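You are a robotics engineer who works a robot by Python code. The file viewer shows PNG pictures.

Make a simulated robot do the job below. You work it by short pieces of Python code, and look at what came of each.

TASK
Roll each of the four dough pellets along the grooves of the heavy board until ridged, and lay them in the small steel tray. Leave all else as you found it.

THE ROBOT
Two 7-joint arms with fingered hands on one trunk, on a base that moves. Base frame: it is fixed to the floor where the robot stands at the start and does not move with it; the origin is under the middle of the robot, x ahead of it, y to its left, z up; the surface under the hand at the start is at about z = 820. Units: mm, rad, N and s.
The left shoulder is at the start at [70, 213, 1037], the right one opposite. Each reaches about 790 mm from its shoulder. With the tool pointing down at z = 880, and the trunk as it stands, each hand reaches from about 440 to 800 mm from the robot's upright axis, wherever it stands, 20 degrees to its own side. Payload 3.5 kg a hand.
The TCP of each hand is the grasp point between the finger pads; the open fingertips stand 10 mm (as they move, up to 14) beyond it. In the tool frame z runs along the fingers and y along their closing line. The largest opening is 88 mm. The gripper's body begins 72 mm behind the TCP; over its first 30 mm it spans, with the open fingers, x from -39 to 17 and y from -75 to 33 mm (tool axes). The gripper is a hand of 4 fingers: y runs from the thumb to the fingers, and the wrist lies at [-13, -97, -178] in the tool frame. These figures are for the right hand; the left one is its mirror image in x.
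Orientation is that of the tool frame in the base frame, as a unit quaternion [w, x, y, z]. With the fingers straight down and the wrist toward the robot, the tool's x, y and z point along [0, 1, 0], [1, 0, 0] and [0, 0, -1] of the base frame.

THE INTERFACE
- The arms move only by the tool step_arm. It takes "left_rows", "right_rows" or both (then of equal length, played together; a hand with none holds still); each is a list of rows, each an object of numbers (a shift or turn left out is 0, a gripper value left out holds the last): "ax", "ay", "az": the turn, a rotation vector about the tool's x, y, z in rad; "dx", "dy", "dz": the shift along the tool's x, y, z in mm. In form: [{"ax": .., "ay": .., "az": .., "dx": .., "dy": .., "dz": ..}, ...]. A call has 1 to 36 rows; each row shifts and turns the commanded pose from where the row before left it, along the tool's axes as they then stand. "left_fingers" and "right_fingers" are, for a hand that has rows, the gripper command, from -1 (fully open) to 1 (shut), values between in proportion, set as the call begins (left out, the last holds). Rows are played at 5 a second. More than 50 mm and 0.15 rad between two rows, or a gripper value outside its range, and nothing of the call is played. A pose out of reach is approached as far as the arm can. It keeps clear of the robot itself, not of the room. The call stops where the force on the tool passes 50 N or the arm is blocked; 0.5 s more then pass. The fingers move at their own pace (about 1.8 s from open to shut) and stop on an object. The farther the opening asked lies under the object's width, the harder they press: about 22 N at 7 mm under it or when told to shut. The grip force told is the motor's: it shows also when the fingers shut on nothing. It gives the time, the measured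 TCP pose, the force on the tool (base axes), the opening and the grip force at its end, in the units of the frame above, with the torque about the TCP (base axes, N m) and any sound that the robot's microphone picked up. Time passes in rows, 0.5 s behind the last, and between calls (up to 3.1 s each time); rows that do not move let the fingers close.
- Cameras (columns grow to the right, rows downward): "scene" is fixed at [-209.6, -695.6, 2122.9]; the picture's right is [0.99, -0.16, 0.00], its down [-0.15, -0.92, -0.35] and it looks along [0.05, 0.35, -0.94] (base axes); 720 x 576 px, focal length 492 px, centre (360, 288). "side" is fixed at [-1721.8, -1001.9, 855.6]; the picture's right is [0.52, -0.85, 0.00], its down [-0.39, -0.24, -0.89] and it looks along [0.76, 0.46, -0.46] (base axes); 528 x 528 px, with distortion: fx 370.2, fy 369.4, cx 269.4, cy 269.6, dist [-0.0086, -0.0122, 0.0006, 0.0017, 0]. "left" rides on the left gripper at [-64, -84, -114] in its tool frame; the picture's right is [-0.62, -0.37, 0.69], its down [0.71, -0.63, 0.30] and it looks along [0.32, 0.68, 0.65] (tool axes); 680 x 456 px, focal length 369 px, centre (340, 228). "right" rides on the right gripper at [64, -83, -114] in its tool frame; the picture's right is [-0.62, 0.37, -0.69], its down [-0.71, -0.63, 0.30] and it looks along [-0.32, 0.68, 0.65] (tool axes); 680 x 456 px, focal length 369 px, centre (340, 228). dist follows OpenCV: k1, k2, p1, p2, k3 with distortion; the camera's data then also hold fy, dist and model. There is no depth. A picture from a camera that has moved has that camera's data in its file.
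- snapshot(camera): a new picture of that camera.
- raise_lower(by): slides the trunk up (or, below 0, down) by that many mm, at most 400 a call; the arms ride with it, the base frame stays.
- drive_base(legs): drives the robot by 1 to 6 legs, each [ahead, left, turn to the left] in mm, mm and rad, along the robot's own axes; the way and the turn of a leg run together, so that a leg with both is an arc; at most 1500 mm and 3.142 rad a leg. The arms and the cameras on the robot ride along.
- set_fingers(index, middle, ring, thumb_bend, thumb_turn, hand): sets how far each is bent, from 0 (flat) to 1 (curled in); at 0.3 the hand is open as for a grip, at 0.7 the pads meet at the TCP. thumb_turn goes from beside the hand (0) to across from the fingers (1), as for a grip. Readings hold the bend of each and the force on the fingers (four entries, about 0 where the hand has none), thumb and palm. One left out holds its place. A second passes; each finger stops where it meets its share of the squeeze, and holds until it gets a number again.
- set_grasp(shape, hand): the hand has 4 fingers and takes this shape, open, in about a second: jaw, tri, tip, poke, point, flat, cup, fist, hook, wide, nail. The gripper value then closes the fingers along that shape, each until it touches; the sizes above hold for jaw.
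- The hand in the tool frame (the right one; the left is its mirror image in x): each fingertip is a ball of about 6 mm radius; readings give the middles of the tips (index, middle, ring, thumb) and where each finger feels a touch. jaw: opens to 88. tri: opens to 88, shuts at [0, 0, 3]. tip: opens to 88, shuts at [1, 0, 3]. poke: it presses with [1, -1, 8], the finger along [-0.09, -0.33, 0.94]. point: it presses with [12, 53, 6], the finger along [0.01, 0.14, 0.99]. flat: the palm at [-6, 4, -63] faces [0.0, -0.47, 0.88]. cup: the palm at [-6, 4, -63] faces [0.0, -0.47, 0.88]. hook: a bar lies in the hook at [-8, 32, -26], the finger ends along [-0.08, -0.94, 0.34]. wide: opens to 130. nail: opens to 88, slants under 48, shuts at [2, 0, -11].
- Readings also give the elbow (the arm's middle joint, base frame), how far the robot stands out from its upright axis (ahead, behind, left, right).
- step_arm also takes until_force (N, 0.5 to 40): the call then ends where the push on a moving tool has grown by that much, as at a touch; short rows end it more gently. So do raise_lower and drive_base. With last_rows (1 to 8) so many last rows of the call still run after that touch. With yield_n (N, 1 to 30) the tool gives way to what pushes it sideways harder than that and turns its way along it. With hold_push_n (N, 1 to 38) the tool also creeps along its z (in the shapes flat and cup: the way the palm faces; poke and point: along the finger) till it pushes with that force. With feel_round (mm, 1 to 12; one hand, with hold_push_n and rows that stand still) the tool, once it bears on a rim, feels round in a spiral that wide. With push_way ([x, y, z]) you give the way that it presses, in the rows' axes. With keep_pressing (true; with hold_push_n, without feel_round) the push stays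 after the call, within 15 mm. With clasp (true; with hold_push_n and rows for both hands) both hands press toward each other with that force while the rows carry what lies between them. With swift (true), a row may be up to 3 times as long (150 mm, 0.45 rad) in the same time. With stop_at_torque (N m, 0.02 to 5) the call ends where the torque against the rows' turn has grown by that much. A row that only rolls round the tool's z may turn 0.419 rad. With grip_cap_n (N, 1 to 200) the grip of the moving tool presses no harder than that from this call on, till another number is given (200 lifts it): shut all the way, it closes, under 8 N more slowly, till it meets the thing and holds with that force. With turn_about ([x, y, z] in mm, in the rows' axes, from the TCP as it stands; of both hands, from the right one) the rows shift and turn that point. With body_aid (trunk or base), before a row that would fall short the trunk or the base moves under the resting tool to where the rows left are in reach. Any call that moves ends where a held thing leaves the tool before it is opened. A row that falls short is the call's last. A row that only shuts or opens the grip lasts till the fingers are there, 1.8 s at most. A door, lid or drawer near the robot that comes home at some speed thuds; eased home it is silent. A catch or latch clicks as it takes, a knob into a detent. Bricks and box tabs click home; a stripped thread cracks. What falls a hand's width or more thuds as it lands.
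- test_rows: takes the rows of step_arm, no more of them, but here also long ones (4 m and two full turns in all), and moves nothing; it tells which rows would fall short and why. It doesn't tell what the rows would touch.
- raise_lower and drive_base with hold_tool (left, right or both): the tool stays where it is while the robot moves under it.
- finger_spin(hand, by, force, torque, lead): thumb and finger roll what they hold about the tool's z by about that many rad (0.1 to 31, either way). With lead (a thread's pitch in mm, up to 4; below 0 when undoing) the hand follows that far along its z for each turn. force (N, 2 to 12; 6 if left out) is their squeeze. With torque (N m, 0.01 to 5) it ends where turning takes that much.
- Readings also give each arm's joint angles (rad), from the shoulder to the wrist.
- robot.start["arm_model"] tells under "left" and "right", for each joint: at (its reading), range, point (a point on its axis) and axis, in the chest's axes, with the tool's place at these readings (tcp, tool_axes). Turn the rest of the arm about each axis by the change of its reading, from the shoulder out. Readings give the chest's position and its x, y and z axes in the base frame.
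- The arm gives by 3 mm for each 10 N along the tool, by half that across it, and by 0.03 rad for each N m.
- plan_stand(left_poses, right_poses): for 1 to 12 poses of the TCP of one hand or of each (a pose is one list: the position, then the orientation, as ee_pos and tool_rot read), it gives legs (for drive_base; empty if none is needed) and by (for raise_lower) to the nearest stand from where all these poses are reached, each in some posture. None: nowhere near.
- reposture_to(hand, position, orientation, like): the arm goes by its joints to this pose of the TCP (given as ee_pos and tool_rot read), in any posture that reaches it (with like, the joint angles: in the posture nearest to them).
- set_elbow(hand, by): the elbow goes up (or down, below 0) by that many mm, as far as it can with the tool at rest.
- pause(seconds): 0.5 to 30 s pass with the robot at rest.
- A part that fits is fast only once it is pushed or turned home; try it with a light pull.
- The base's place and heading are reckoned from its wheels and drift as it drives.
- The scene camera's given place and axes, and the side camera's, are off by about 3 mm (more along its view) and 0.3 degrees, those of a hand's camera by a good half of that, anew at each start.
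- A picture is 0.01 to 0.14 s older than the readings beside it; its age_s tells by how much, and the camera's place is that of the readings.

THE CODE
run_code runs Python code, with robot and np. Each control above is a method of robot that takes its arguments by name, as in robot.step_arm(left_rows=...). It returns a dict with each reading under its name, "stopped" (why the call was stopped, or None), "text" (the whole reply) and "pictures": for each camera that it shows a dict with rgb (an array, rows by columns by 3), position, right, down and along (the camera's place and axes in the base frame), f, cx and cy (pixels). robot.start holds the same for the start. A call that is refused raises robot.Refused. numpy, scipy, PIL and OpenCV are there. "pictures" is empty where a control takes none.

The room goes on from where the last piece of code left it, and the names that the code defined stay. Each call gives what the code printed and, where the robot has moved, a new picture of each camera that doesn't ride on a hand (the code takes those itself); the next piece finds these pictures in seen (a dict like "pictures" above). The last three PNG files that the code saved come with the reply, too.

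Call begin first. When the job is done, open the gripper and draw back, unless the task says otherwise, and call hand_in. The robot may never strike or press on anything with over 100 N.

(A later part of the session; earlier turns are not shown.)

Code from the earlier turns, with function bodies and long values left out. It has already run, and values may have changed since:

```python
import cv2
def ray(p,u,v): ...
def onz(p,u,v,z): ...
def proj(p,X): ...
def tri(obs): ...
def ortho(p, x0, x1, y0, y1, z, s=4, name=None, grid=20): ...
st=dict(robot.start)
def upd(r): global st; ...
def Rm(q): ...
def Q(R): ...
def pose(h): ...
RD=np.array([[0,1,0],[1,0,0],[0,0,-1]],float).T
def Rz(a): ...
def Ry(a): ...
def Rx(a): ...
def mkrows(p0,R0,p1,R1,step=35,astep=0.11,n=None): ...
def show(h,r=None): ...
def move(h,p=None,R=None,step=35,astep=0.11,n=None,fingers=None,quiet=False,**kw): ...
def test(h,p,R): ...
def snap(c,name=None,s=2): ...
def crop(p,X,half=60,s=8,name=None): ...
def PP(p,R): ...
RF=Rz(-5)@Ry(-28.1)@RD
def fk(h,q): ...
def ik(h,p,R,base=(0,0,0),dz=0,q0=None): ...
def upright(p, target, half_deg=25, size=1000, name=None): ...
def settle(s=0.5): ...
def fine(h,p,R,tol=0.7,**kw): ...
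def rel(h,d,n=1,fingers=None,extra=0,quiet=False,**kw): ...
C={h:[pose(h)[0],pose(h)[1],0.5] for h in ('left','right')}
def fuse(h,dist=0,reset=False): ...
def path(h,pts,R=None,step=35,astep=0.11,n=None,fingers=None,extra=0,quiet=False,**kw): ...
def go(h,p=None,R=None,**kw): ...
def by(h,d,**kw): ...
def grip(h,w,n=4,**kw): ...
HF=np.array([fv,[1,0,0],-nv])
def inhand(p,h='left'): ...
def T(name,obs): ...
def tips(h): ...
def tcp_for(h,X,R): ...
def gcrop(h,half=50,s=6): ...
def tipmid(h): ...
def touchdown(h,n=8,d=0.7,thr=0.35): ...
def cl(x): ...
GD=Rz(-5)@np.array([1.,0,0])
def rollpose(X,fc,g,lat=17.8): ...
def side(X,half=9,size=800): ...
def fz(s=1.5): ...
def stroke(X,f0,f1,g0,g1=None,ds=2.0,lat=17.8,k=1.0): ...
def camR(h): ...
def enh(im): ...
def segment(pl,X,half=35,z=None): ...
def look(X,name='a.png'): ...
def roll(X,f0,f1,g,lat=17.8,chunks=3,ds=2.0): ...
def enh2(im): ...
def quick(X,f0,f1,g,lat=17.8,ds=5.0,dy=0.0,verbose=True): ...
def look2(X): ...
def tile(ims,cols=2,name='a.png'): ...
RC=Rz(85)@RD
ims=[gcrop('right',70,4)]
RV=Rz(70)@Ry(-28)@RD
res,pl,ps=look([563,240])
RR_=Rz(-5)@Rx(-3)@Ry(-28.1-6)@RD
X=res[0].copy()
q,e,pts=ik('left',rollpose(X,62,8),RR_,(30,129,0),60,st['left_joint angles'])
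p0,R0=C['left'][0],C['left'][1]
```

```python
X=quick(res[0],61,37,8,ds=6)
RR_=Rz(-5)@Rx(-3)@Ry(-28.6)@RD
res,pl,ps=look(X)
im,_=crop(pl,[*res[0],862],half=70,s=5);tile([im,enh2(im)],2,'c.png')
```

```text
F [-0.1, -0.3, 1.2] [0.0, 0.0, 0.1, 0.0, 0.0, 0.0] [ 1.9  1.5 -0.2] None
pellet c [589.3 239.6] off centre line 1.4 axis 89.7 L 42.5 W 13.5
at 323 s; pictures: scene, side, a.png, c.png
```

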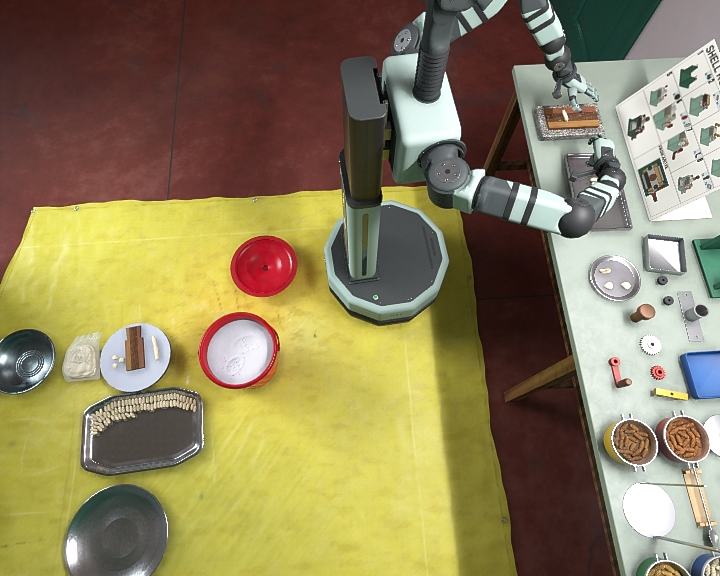

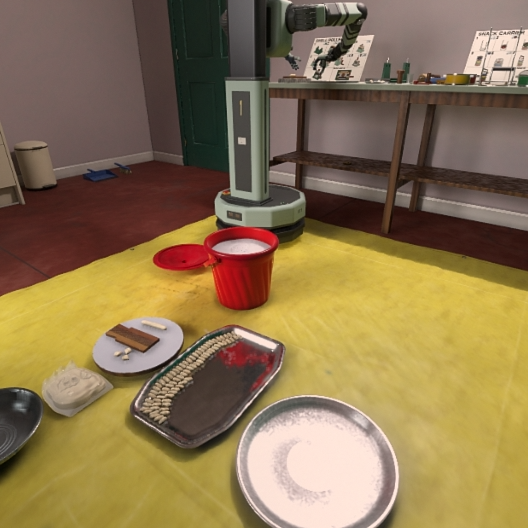

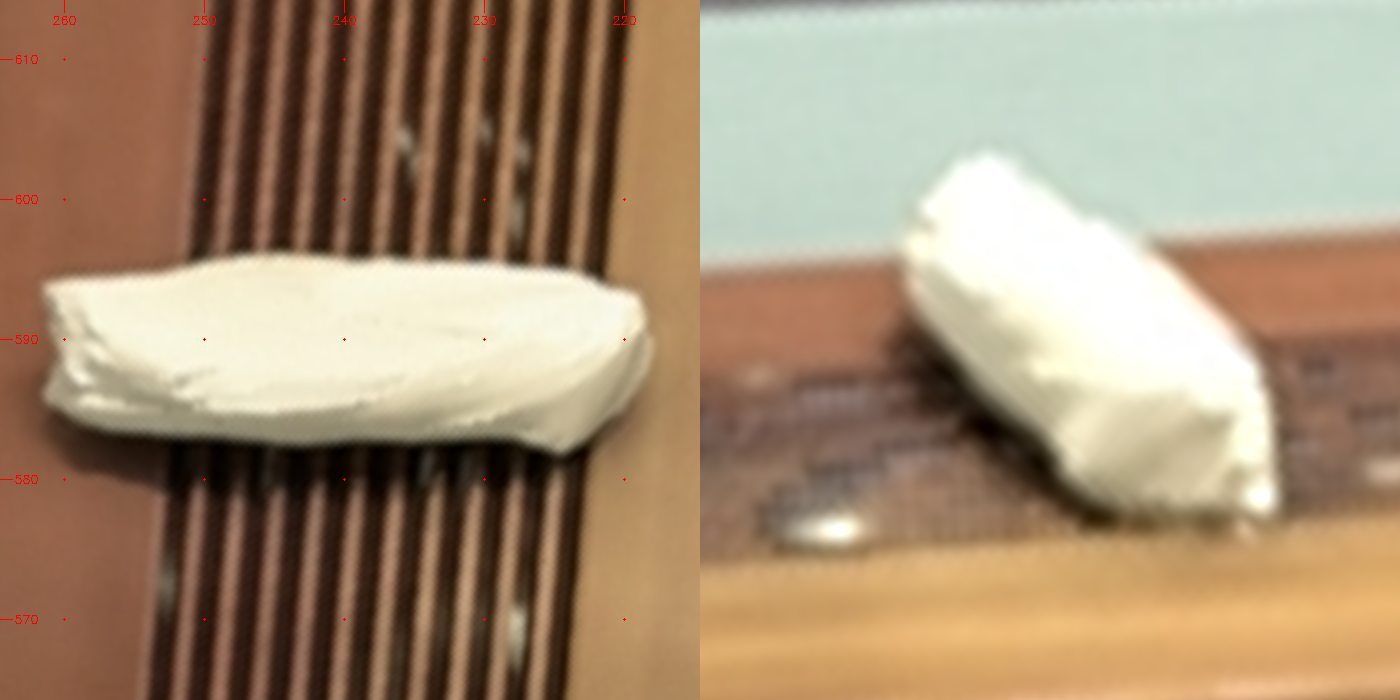

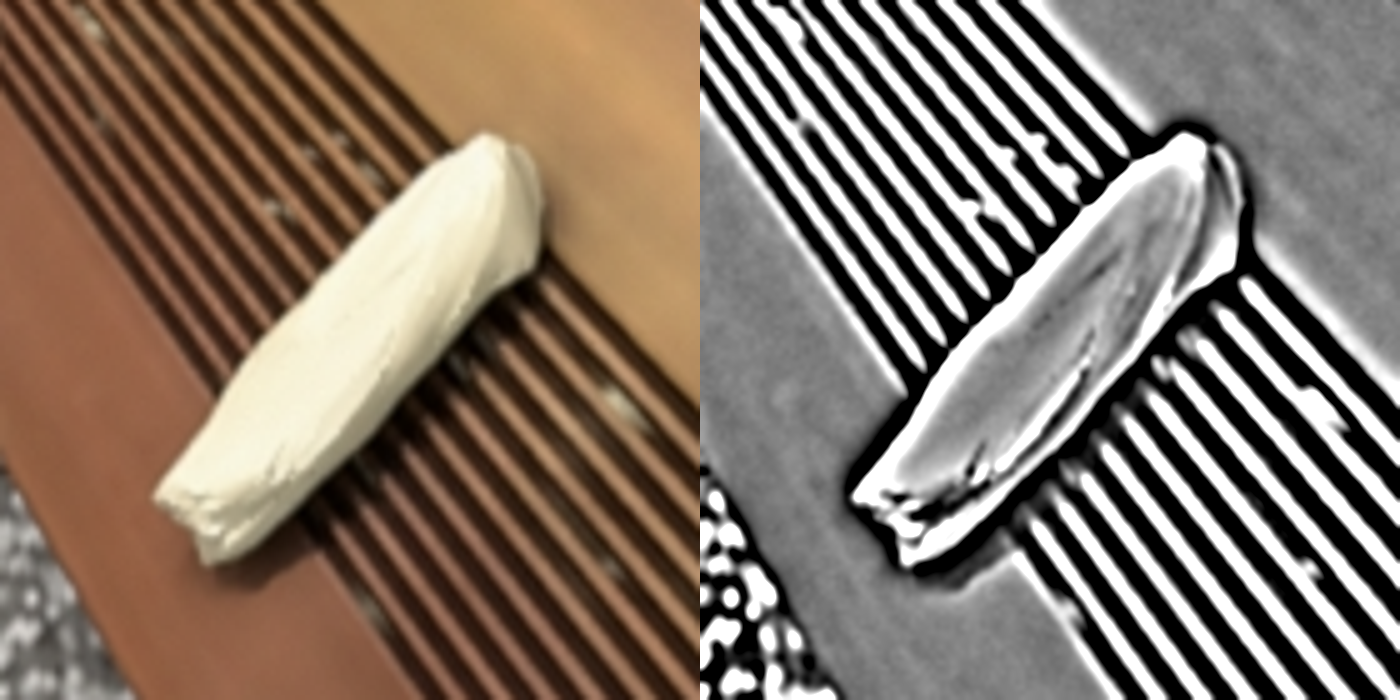

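```python
go('left',[600,262,915],Rz(-5)@RD,quiet=True)
print(st['left_bend'])
go('right',[625,75,890],Rz(78)@Ry(-28)@RD,quiet=True)
views={};ims=[]
for yaw,roll in ((-5,0),(-5,-25),(-5,-80),(-45,-20)):
    R=Rz(yaw)@Rx(roll)@Ry(-28.1)@RD
    cen=np.array([590,265,950.]);p=cen-R@(HF.T@np.array([-35,6,60.]))
    go('left',p,R,extra=2,quiet=True)
    pic=snap('right');v=inhand(pic);views[yaw,roll]=v
    if roll==-80: ims.append(ortho(v,-110,40,-90,60,55,s=5.5,grid=10))
    else:
        U=upright(v,[-35,6,58],14,900);views[yaw,roll,'u']=U;im=U['rgb'].copy()
        u,vv=proj(U,[-26,6,57.3]);cv2.circle(im,(int(u),int(vv)),4,(255,0,0),-1);ims.append(im)
    print(roll,v['position'],st['stopped'])
tile(ims,2,'u.png')
```

```text
[0.0, 0.02, 0.0, 0.37, 0.01]
0 [ -63.93 -298.06   60.11] None
-25 [ -64.36 -271.02  -68.42] None
-80 [ -64.34  -48.42 -239.38] None
-20 [ 140.88 -230.03  -23.67] None
at 333 s; pictures: scene, side, u.png
```

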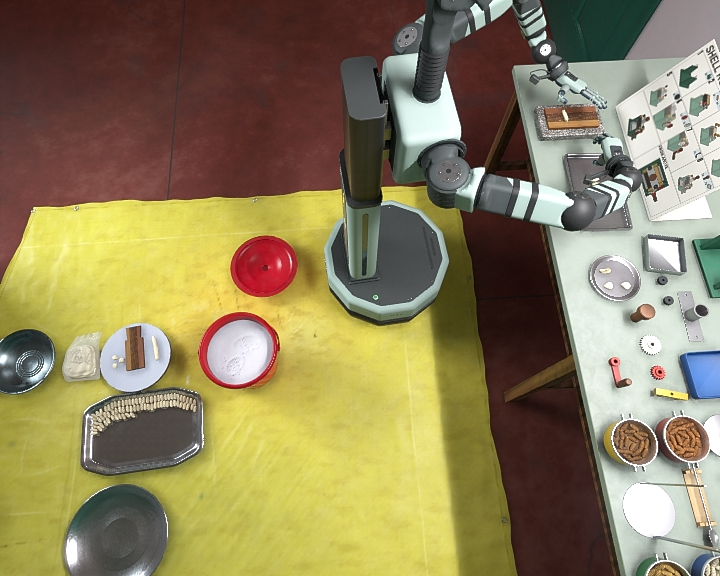

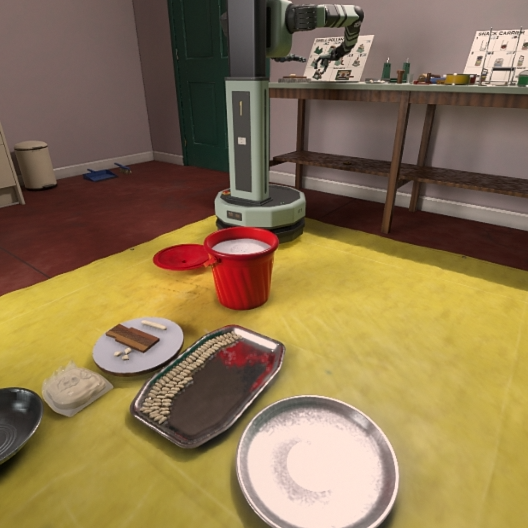

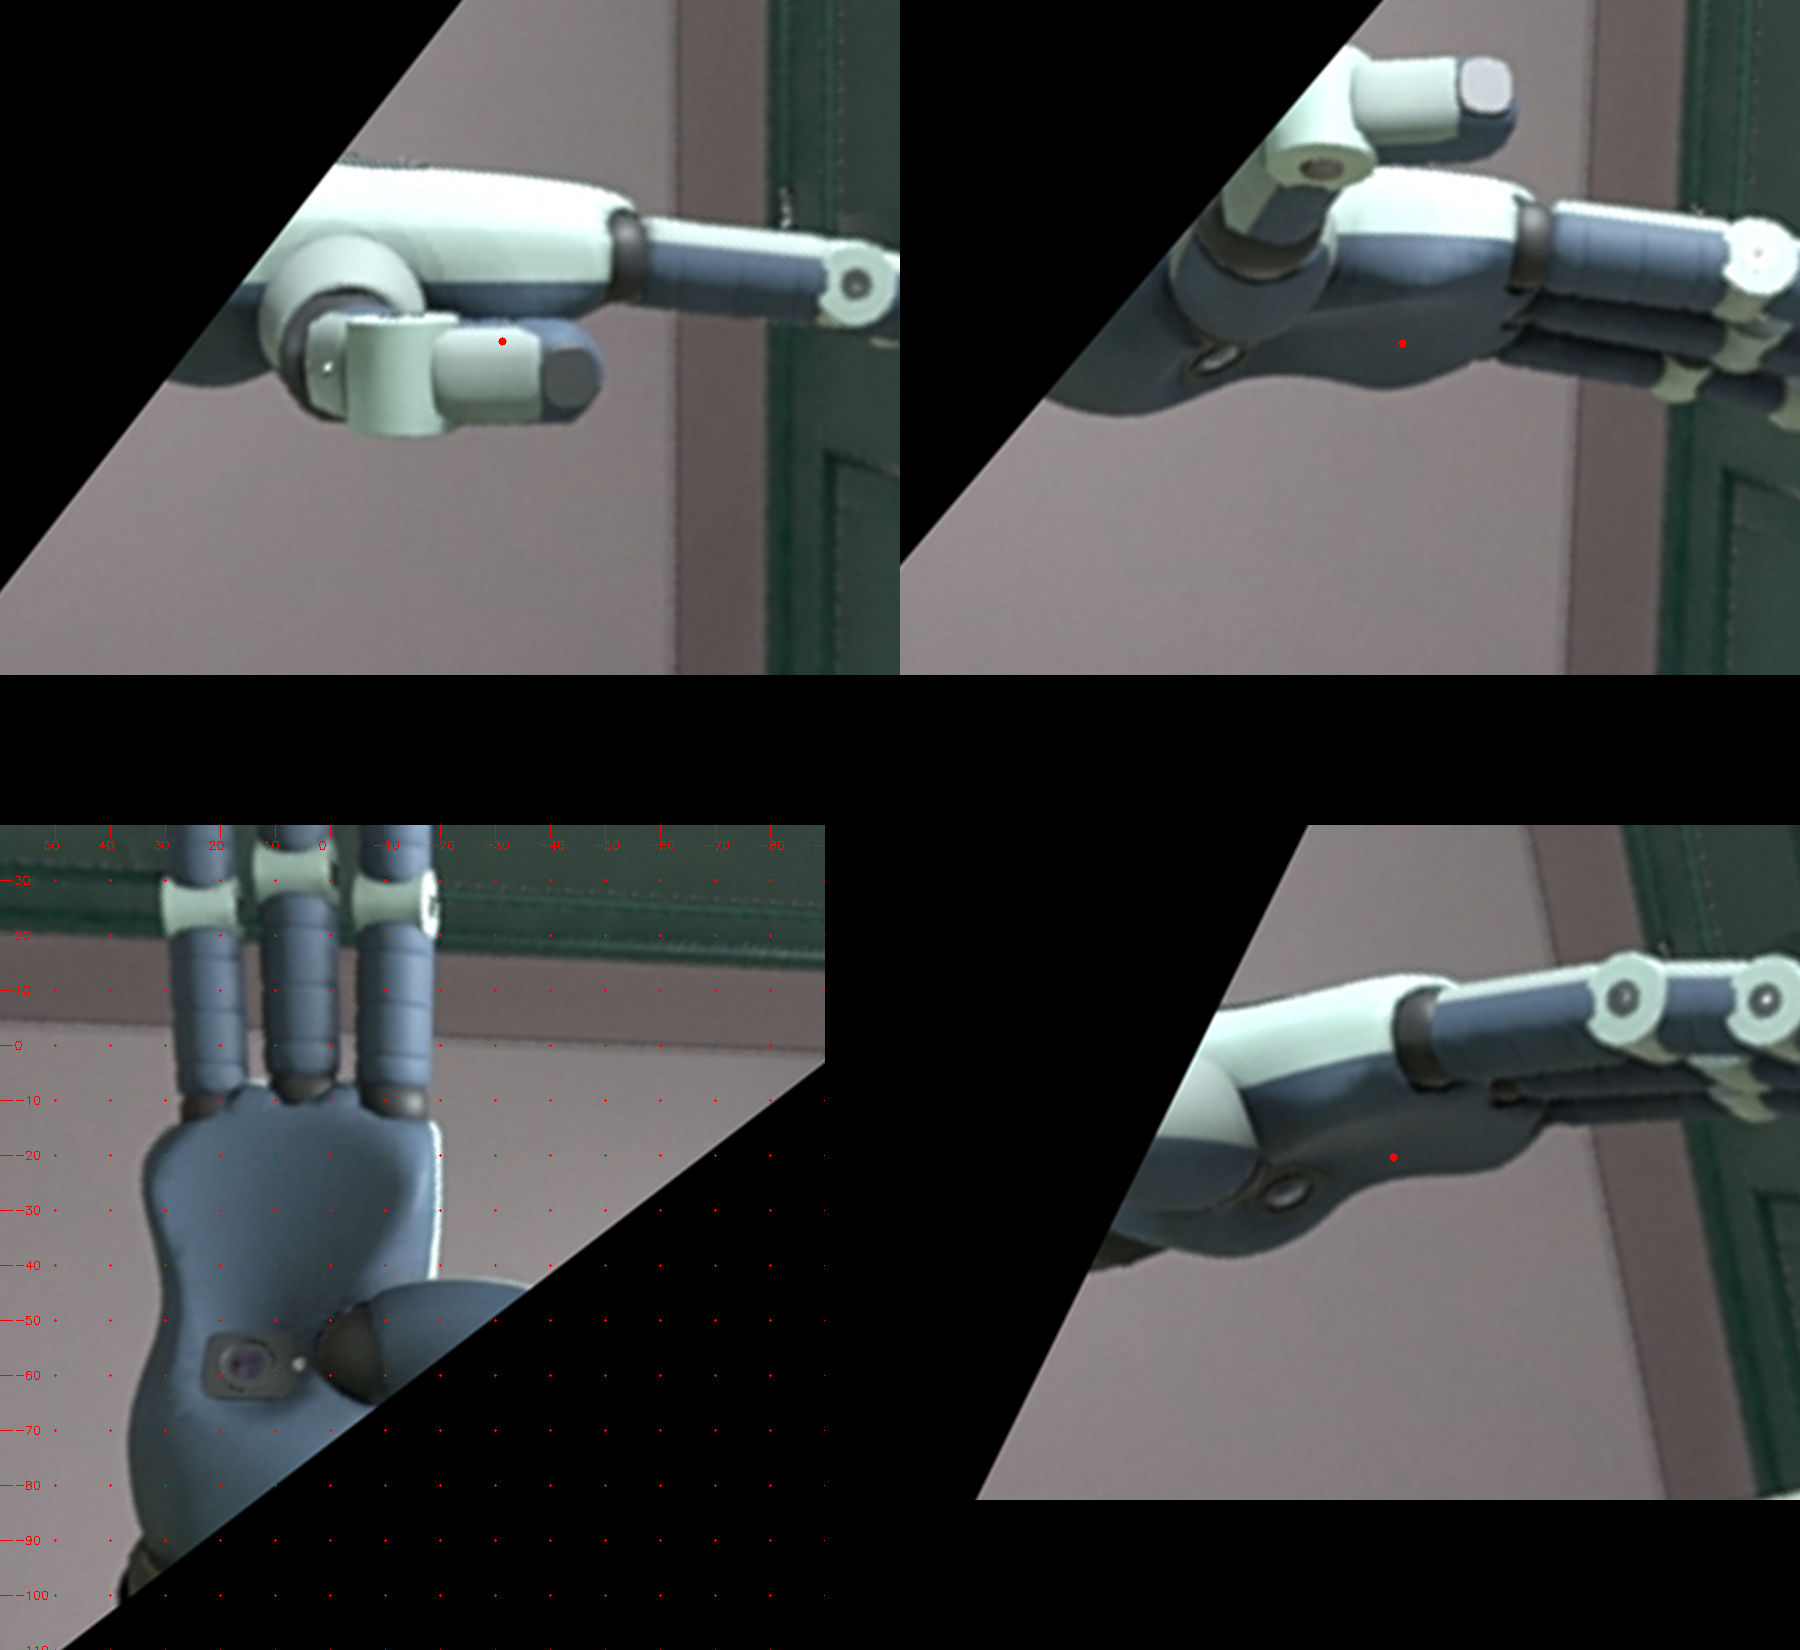

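```python
go('left',[600,250,900],RF,quiet=True)
r=upd(robot.set_fingers(hand='left',middle=0.0))
UF=[-45,-36,-26,-18,-10,0,10,20,33,48.5,55,63,70];UH=[58.5,57.8,57.3,58,61,61.7,60.8,59.9,58.3,54.8,52.8,49.8,47]
RR_=Rz(-5)@Rx(-1)@Ry(-28.1)@RD
X=res[0].copy();lat=8
go('left',rollpose(X,-20,40,lat),RR_,quiet=True)
go('left',rollpose(X,-20,20,lat),RR_,step=10,extra=1,quiet=True)
print([(HF@np.array(t)).round(1) for t in st['left_fingertips']])
for g in (15,13,11.5,10):
    go('left',rollpose(X,-20,g,lat),RR_,step=4,quiet=True);print(g,st['left_wrist_force'],fz(0.5),st['left_finger forces'],C['left'][0])
    if max(st['left_finger forces'][:5])>0.5: break
ps=snap('right');upright(ps,[600,240,865],14,1200,'u.png');
```

```text
[array([ 61. , -10.5,  56.8]), array([72.2,  8.5, 55.4]), array([63. , 26.5, 56.2]), array([-30.9, -76.5,  53.8])]
15 [0.0, -0.5, 0.0] [-0.18, -0.09, -0.36] [0.0, 0.0, 0.0, 0.0, 0.0, 0.0] [608.63 228.93 813.01]
13 [0.8, 0.3, 0.5] [0.24, -0.2, 0.21] [0.1, 0.0, 0.1, 0.1, 0.0, 0.0] [608.47 229.01 810.89]
11.5 [0.2, -0.6, 0.3] [1.24, -0.33, 1.52] [0.1, 0.0, 0.0, 0.1, 1.3, 0.0] [608.28 228.69 809.3 ]
at 341 s; pictures: scene, side, u.png
```

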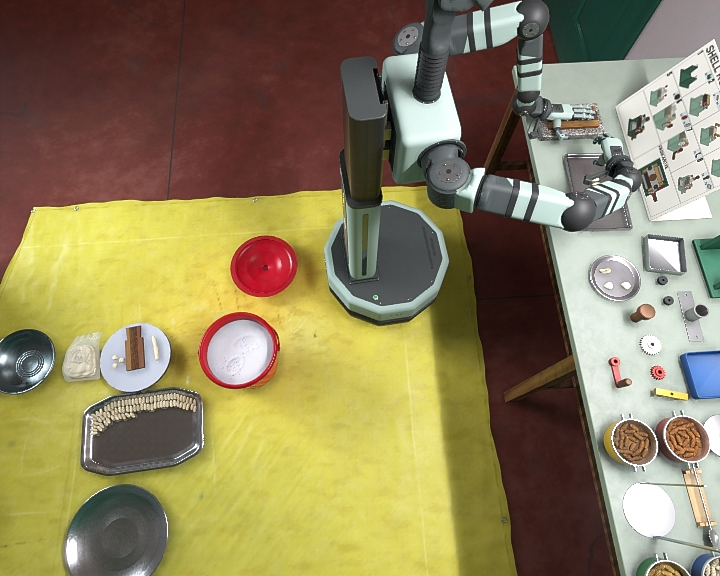

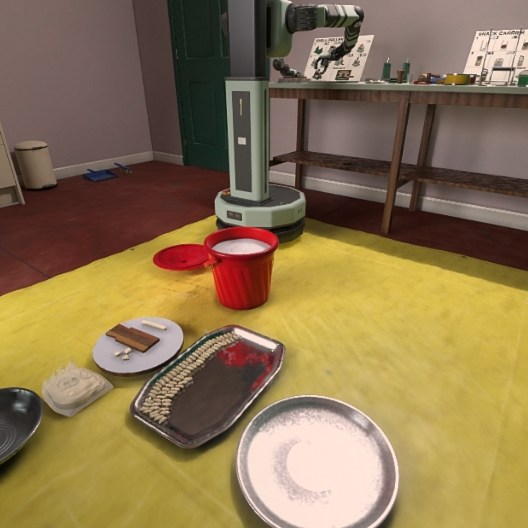

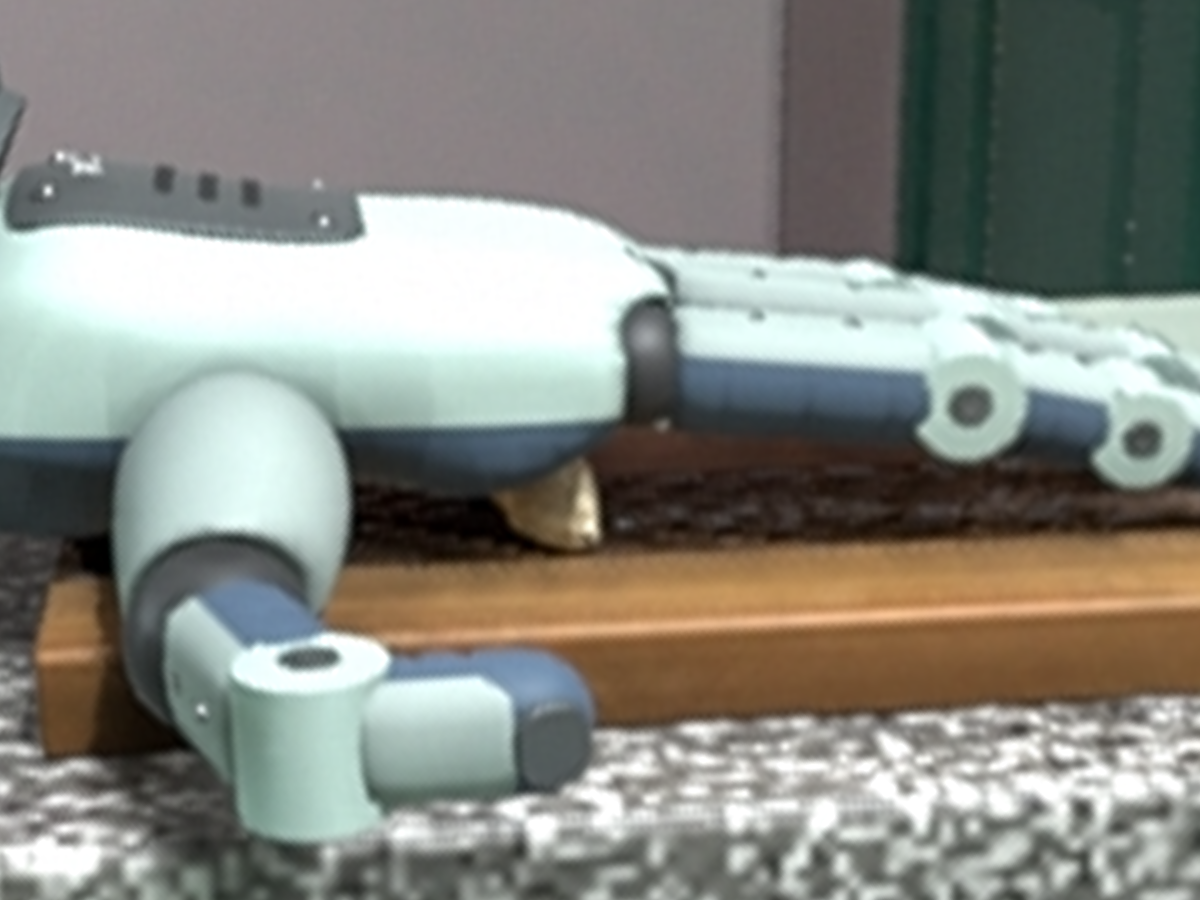

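```python
by('left',[0,0,30],step=10,quiet=True)
r=upd(robot.set_fingers(hand='left',middle=0.0))
RR_=Rz(-5)@Rx(-1)@Ry(-28.1-2)@RD
X=res[0].copy();lat=9
go('left',rollpose(X,62,40,lat),RR_,quiet=True)
go('left',rollpose(X,62,20,lat),RR_,step=10,extra=2,quiet=True)
print([(HF@np.array(t)).round(1) for t in st['left_fingertips']])
go('left',rollpose(X,62,6,lat),RR_,step=5,quiet=True);print(st['left_wrist_force'],st['left_finger forces'],tips('left')[:,2])
ims=[side(X+[8,0],8)]
X=stroke(X,62,50,6,lat=lat,ds=4);print(st['left_wrist_force'],fz(0.5),st['left_finger forces'],tips('left')[:,2])
ims.append(side(X-[4,0],8))
by('left',[0,0,30],step=12,quiet=True)
tile(ims,2,'u.png')
res,pl,ps=look(X)
im,_=crop(pl,[*res[0],862],half=70,s=5);tile([im,enh2(im)],2,'c.png')
```

```text
[array([ 61. , -10.5,  56.8]), array([72.2,  8.5, 55.4]), array([63. , 26.5, 56.2]), array([-30.8, -70.9,  49.6])]
[0.2, 0.0, 1.0] [0.0, 0.0, 0.1, 0.1, 0.0, 0.1] [869.04 867.72 867.83 859.45]
[-0.2, -0.3, 0.5] [0.35, 0.24, 1.5] [0.0, 0.0, 0.0, 0.0, 0.0, 0.0] [864.71 865.16 863.53 855.  ]
pellet c [600.3 238.3] off centre line 1.1 axis 84.6 L 45.8 W 14.3
at 350 s; pictures: scene, side, u.png, a.png, c.png
```

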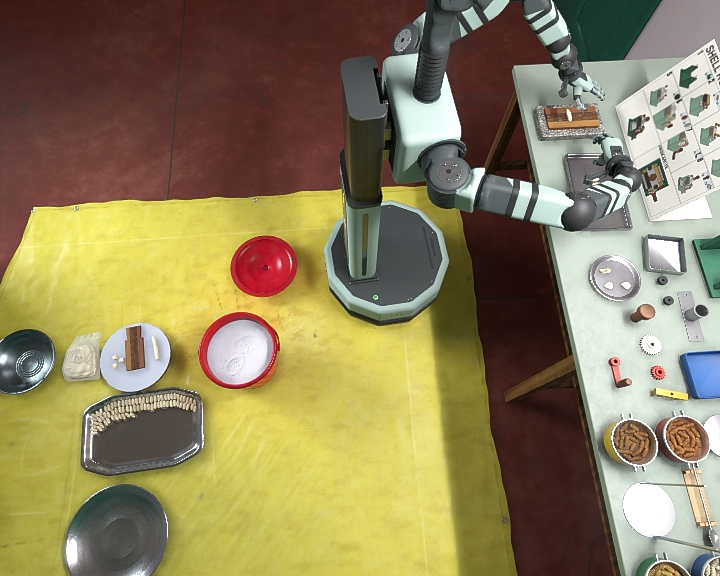

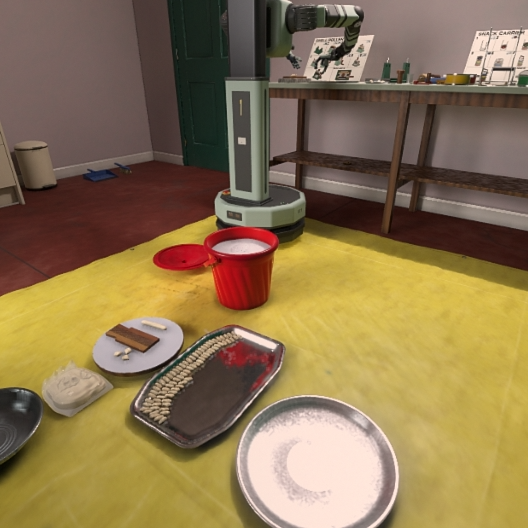

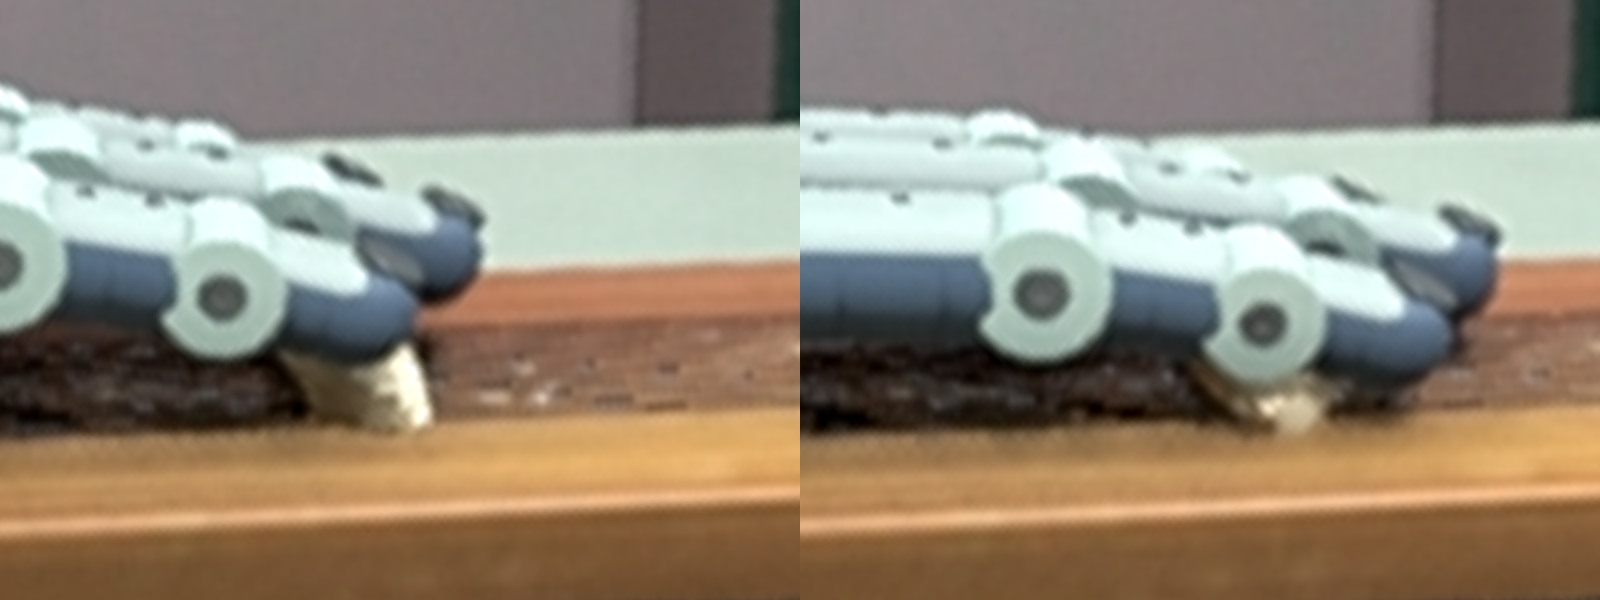

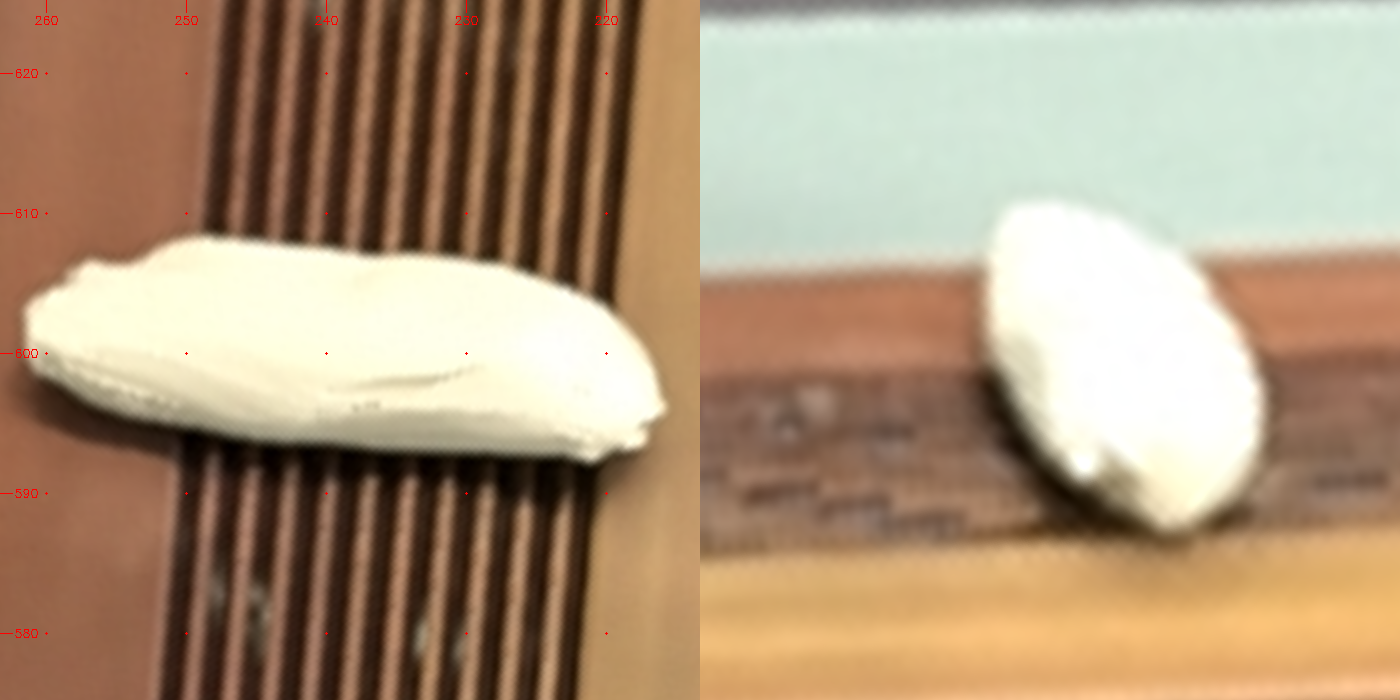

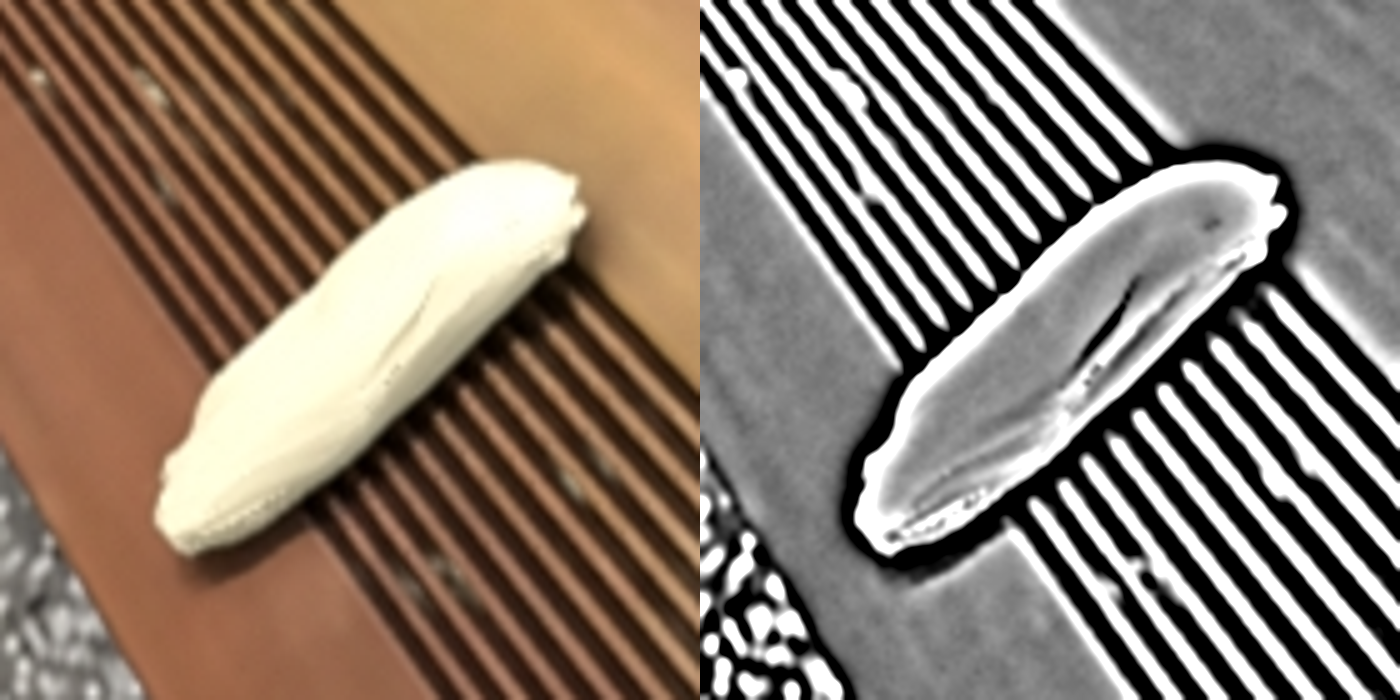

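```python
def shuttle(X,f0,f1,g,cycles,lat=9,ds=6.0):
    X=np.array(X,float)
    go('left',rollpose(X,f0,40,lat),RR_,quiet=True)
    go('left',rollpose(X,f0,20,lat),RR_,step=10,extra=2,quiet=True)
    n=int(np.ceil(abs(f0-f1)/ds));fs=[f0]
    for c in range(cycles):
        a,b=(f0,f1) if c%2==0 else (f1,f0)
        fs+=list(np.linspace(a,b,n+1)[1:])+[b]
    pts=[rollpose(X,f0,g+5,lat)]+[rollpose(X+GD[:2]*(f0-f),f,g,lat) for f in fs]
    r=path('left',pts,RR_,n=1,quiet=True)
    print('F',st['left_wrist_force'],st['left_finger forces'],(np.array(st['left_ee_pos'])-pts[-1]).round(1),r['stopped'])
    by('left',[0,0,30],step=12,quiet=True)
    return X+GD[:2]*(f0-fs[-1])
X=shuttle(res[0],63,46,7,7)
res,pl,ps=look(X)
im,_=crop(pl,[*res[0],862],half=70,s=5);tile([im,enh2(im)],2,'c.png')
```

```text
F [-1.4, -0.9, 0.7] [0.0, 0.0, 0.0, 0.0, 0.0, 0.1] [-0.5  0.3 -0.1] None
pellet c [613.7 237.6] off centre line 1.5 axis 85.9 L 50.3 W 12.9
at 361 s; pictures: scene, side, a.png, c.png
```

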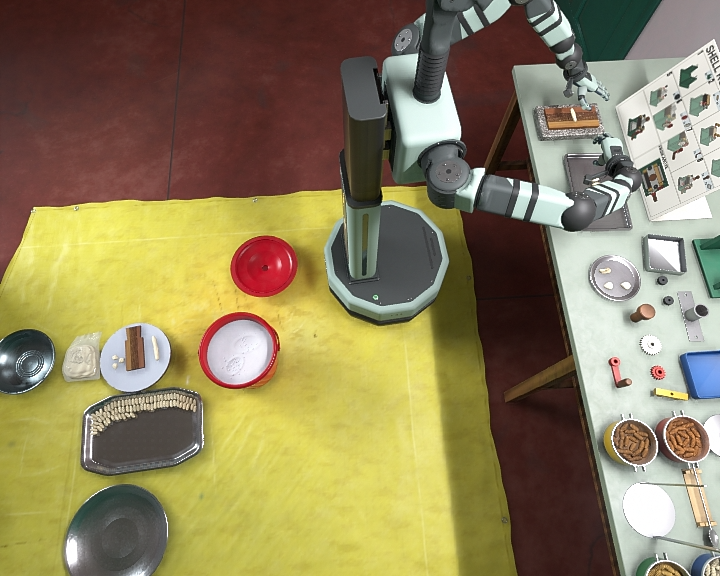

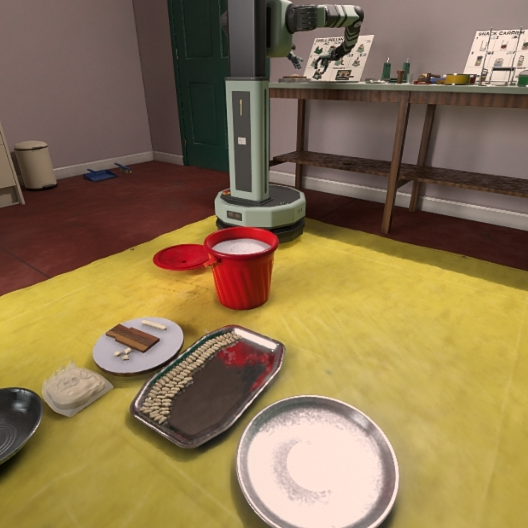

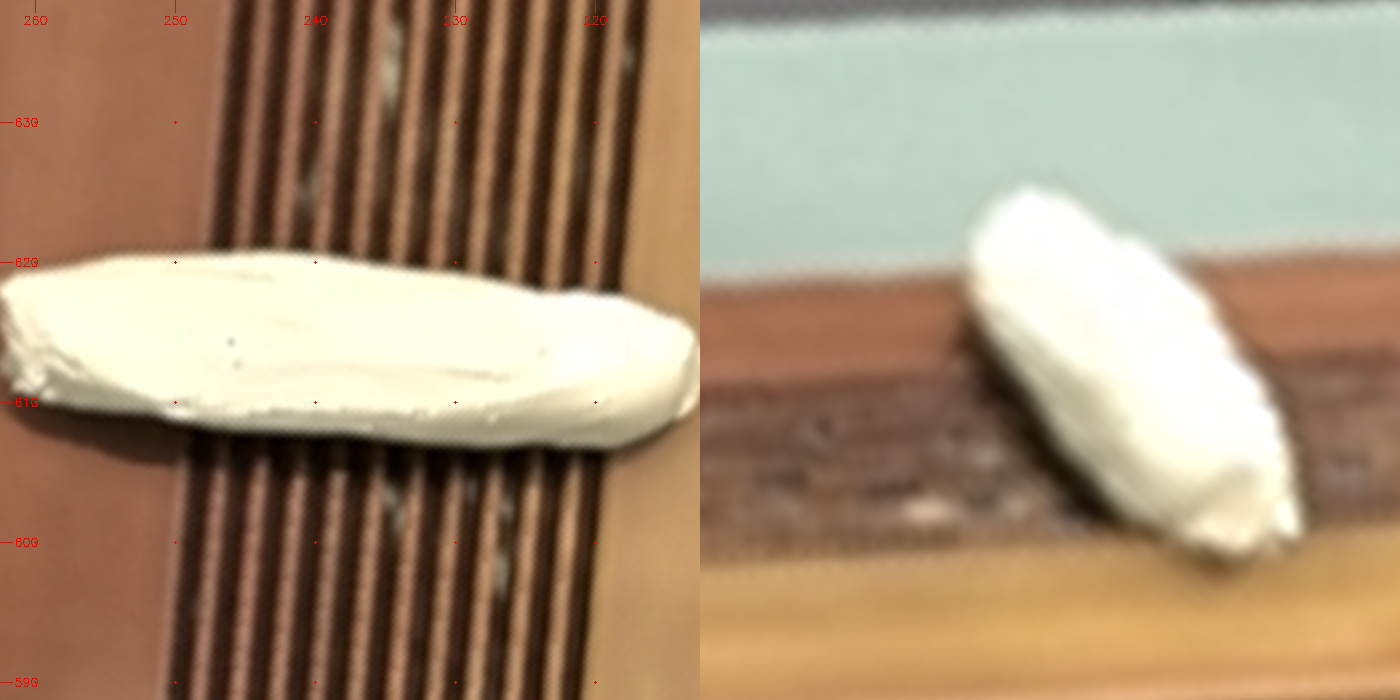

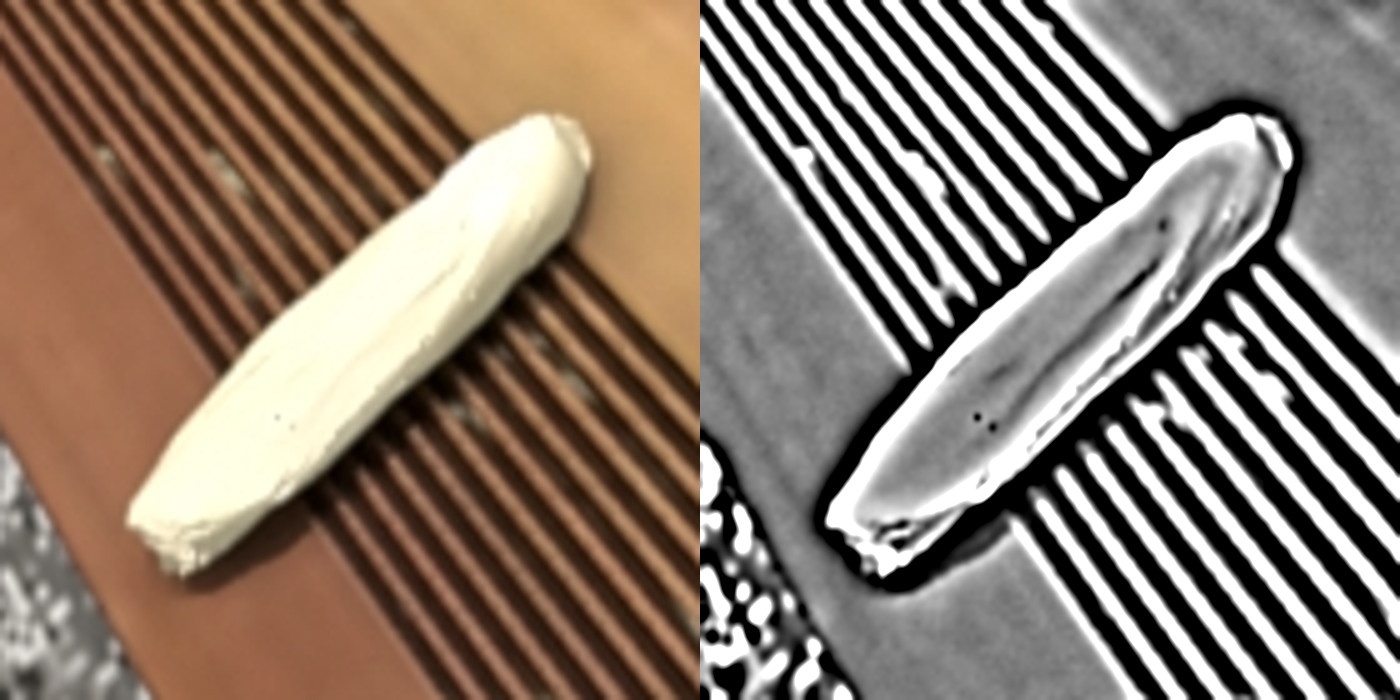

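```python
c1=res[0].copy();a1=res[1]
def park_left():
    go('left',[590,330,935],Rz(-15)@RD,quiet=True)
    go('left',[585,385,935],Rz(-15)@RD,quiet=True)
park_left()
go('right',[600,120,920],Rz(80)@RD,quiet=True)
grip('right',60,n=3)
RC=Rz(a1)@RD
go('right',tcp_for('right',[c1[0]+1,c1[1],895],RC),RC,quiet=True)
go('right',tcp_for('right',[c1[0]+1,c1[1],866],RC),RC,step=8,extra=2)
touchdown('right',6)
by('right',[0,0,0.5],quiet=True)
ims=[gcrop('right',70,4)]
for w in (44,36,28):
    grip('right',w,n=8,grip_cap_n=2);ims.append(gcrop('right',70,4))
tile(ims,2,'c.png')
```

```text
right t 365.9 pos [600.2, 122.3, 919.6] F [0.7, 0.0, 0.1] w 56.5 g 0.1 ff [0.1, 0.0, 0.1, 0.0, 0.1, 0.1] stop None
right t 368.6 pos [616.7, 236.2, 869.3] F [0.0, 0.0, -0.4] w 56.7 g 0.0 ff [0.1, 0.0, 0.1, 0.0, 0.1, 0.0] stop None
   est [615.5 237.1 868.7]
touch [863.6  863.08 912.52 864.89] [0.1, 0.7, 0.0, 0.0, 0.0, 0.1] 4
right t 373.7 pos [615.7, 236.3, 867.1] F [-1.1, 0.4, -0.4] w 44.0 g 0.1 ff [0.1, 0.1, 0.0, 0.0, 0.1, 0.1] stop None
right t 375.6 pos [615.7, 236.4, 867.1] F [0.2, -0.4, -1.1] w 31.9 g 0.6 ff [0.0, 0.0, 0.1, 0.0, 0.0, 0.0] stop None
right t 377.7 pos [615.7, 236.3, 867.1] F [0.4, 0.0, -0.4] w 28.0 g 1.6 ff [0.0, 0.1, 0.1, 0.1, 0.0, 0.0] stop None
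at 378 s; pictures: scene, side, c.png
```

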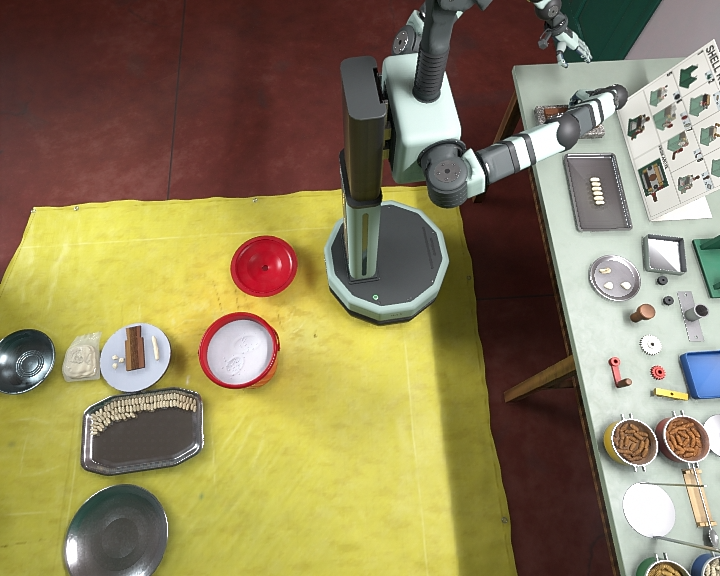

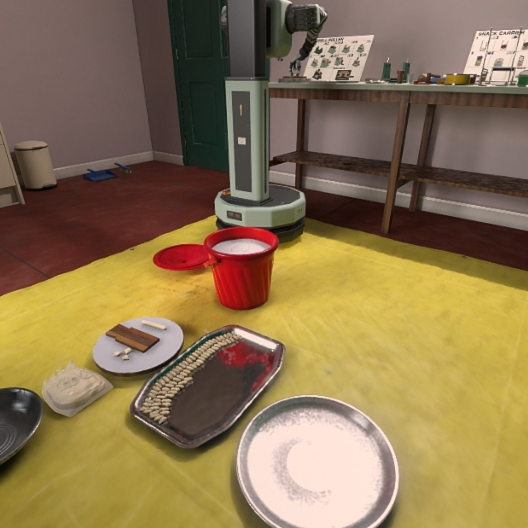

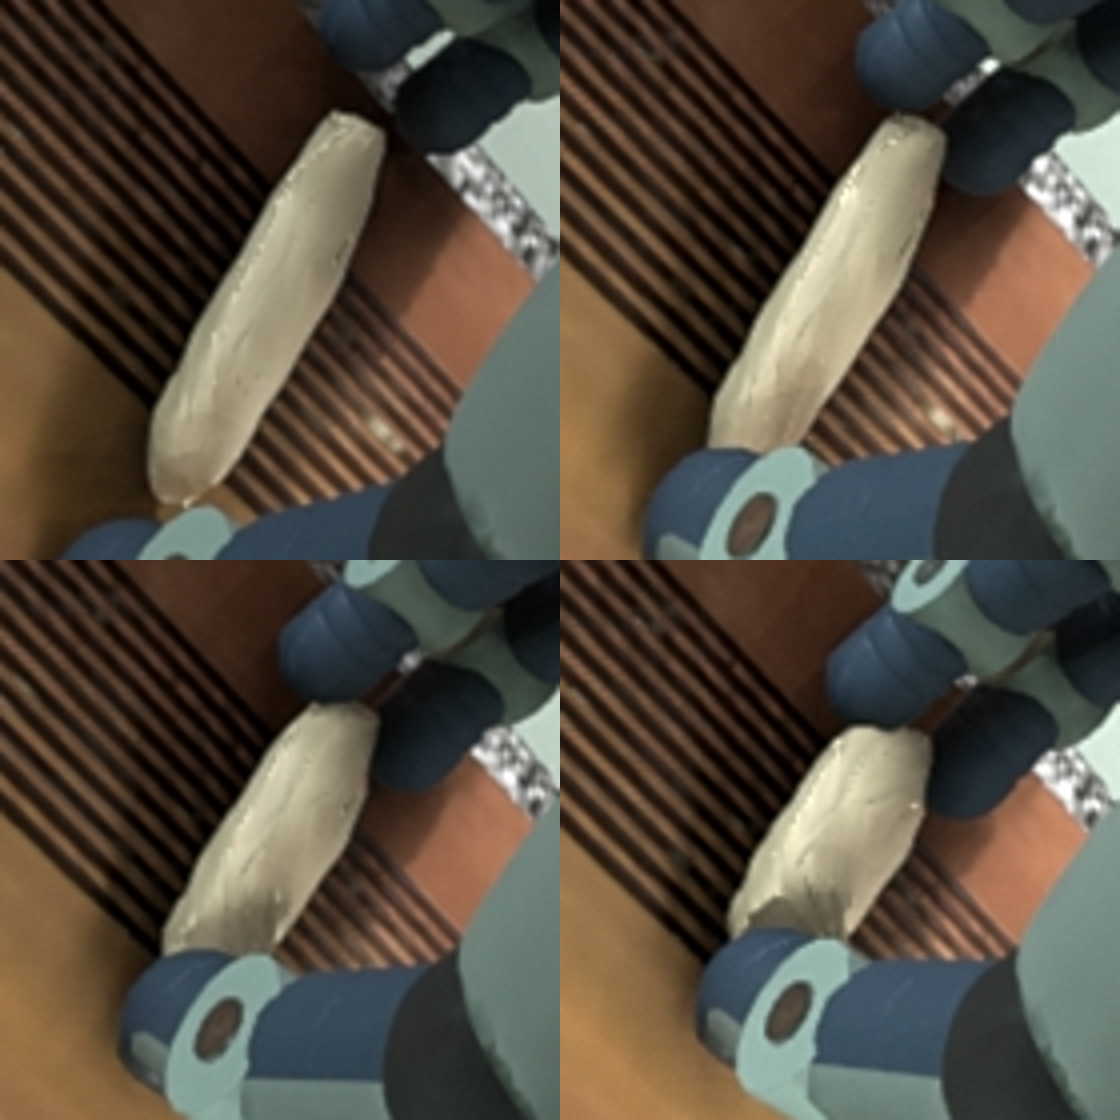

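```python
grip('right',24,n=20,grip_cap_n=2);ims=[gcrop('right',70,4)]
settle(4);show('right');ims.append(gcrop('right',70,4))
grip('right',48,n=3);ims.append(gcrop('right',70,4))
by('right',[0,0,30],step=8,quiet=True)
tile(ims,3,'c.png')
def park_right():
    go('right',[600,120,920],Rz(80)@RD,quiet=True)
    go('right',[615,75,887],RV,quiet=True)
park_right()
go('left',[600,290,920],Rz(-15)@RD,quiet=True)
res,pl,ps=look(c1)
```

```text
right t 381.9 pos [615.7, 236.4, 867.1] F [0.7, 0.0, 0.6] w 23.0 g 0.4 ff [0.0, 0.2, 0.0, 0.1, 0.0, 0.1] stop None
right t 385.9 pos [615.7, 236.3, 867.1] F [1.0, -0.1, 0.5] w 23.0 g 0.1 ff [0.0, 0.0, 0.1, 0.0, 0.1, 0.0] stop None
right t 387.3 pos [615.7, 236.3, 867.1] F [0.7, -0.6, 0.6] w 46.6 g 0.1 ff [0.0, 0.0, 0.0, 0.1, 0.0, 0.0] stop None
pellet c [613.2 237.6] off centre line 1.6 axis 83.5 L 36.6 W 16.0
at 394 s; pictures: scene, side, c.png, a.png
```

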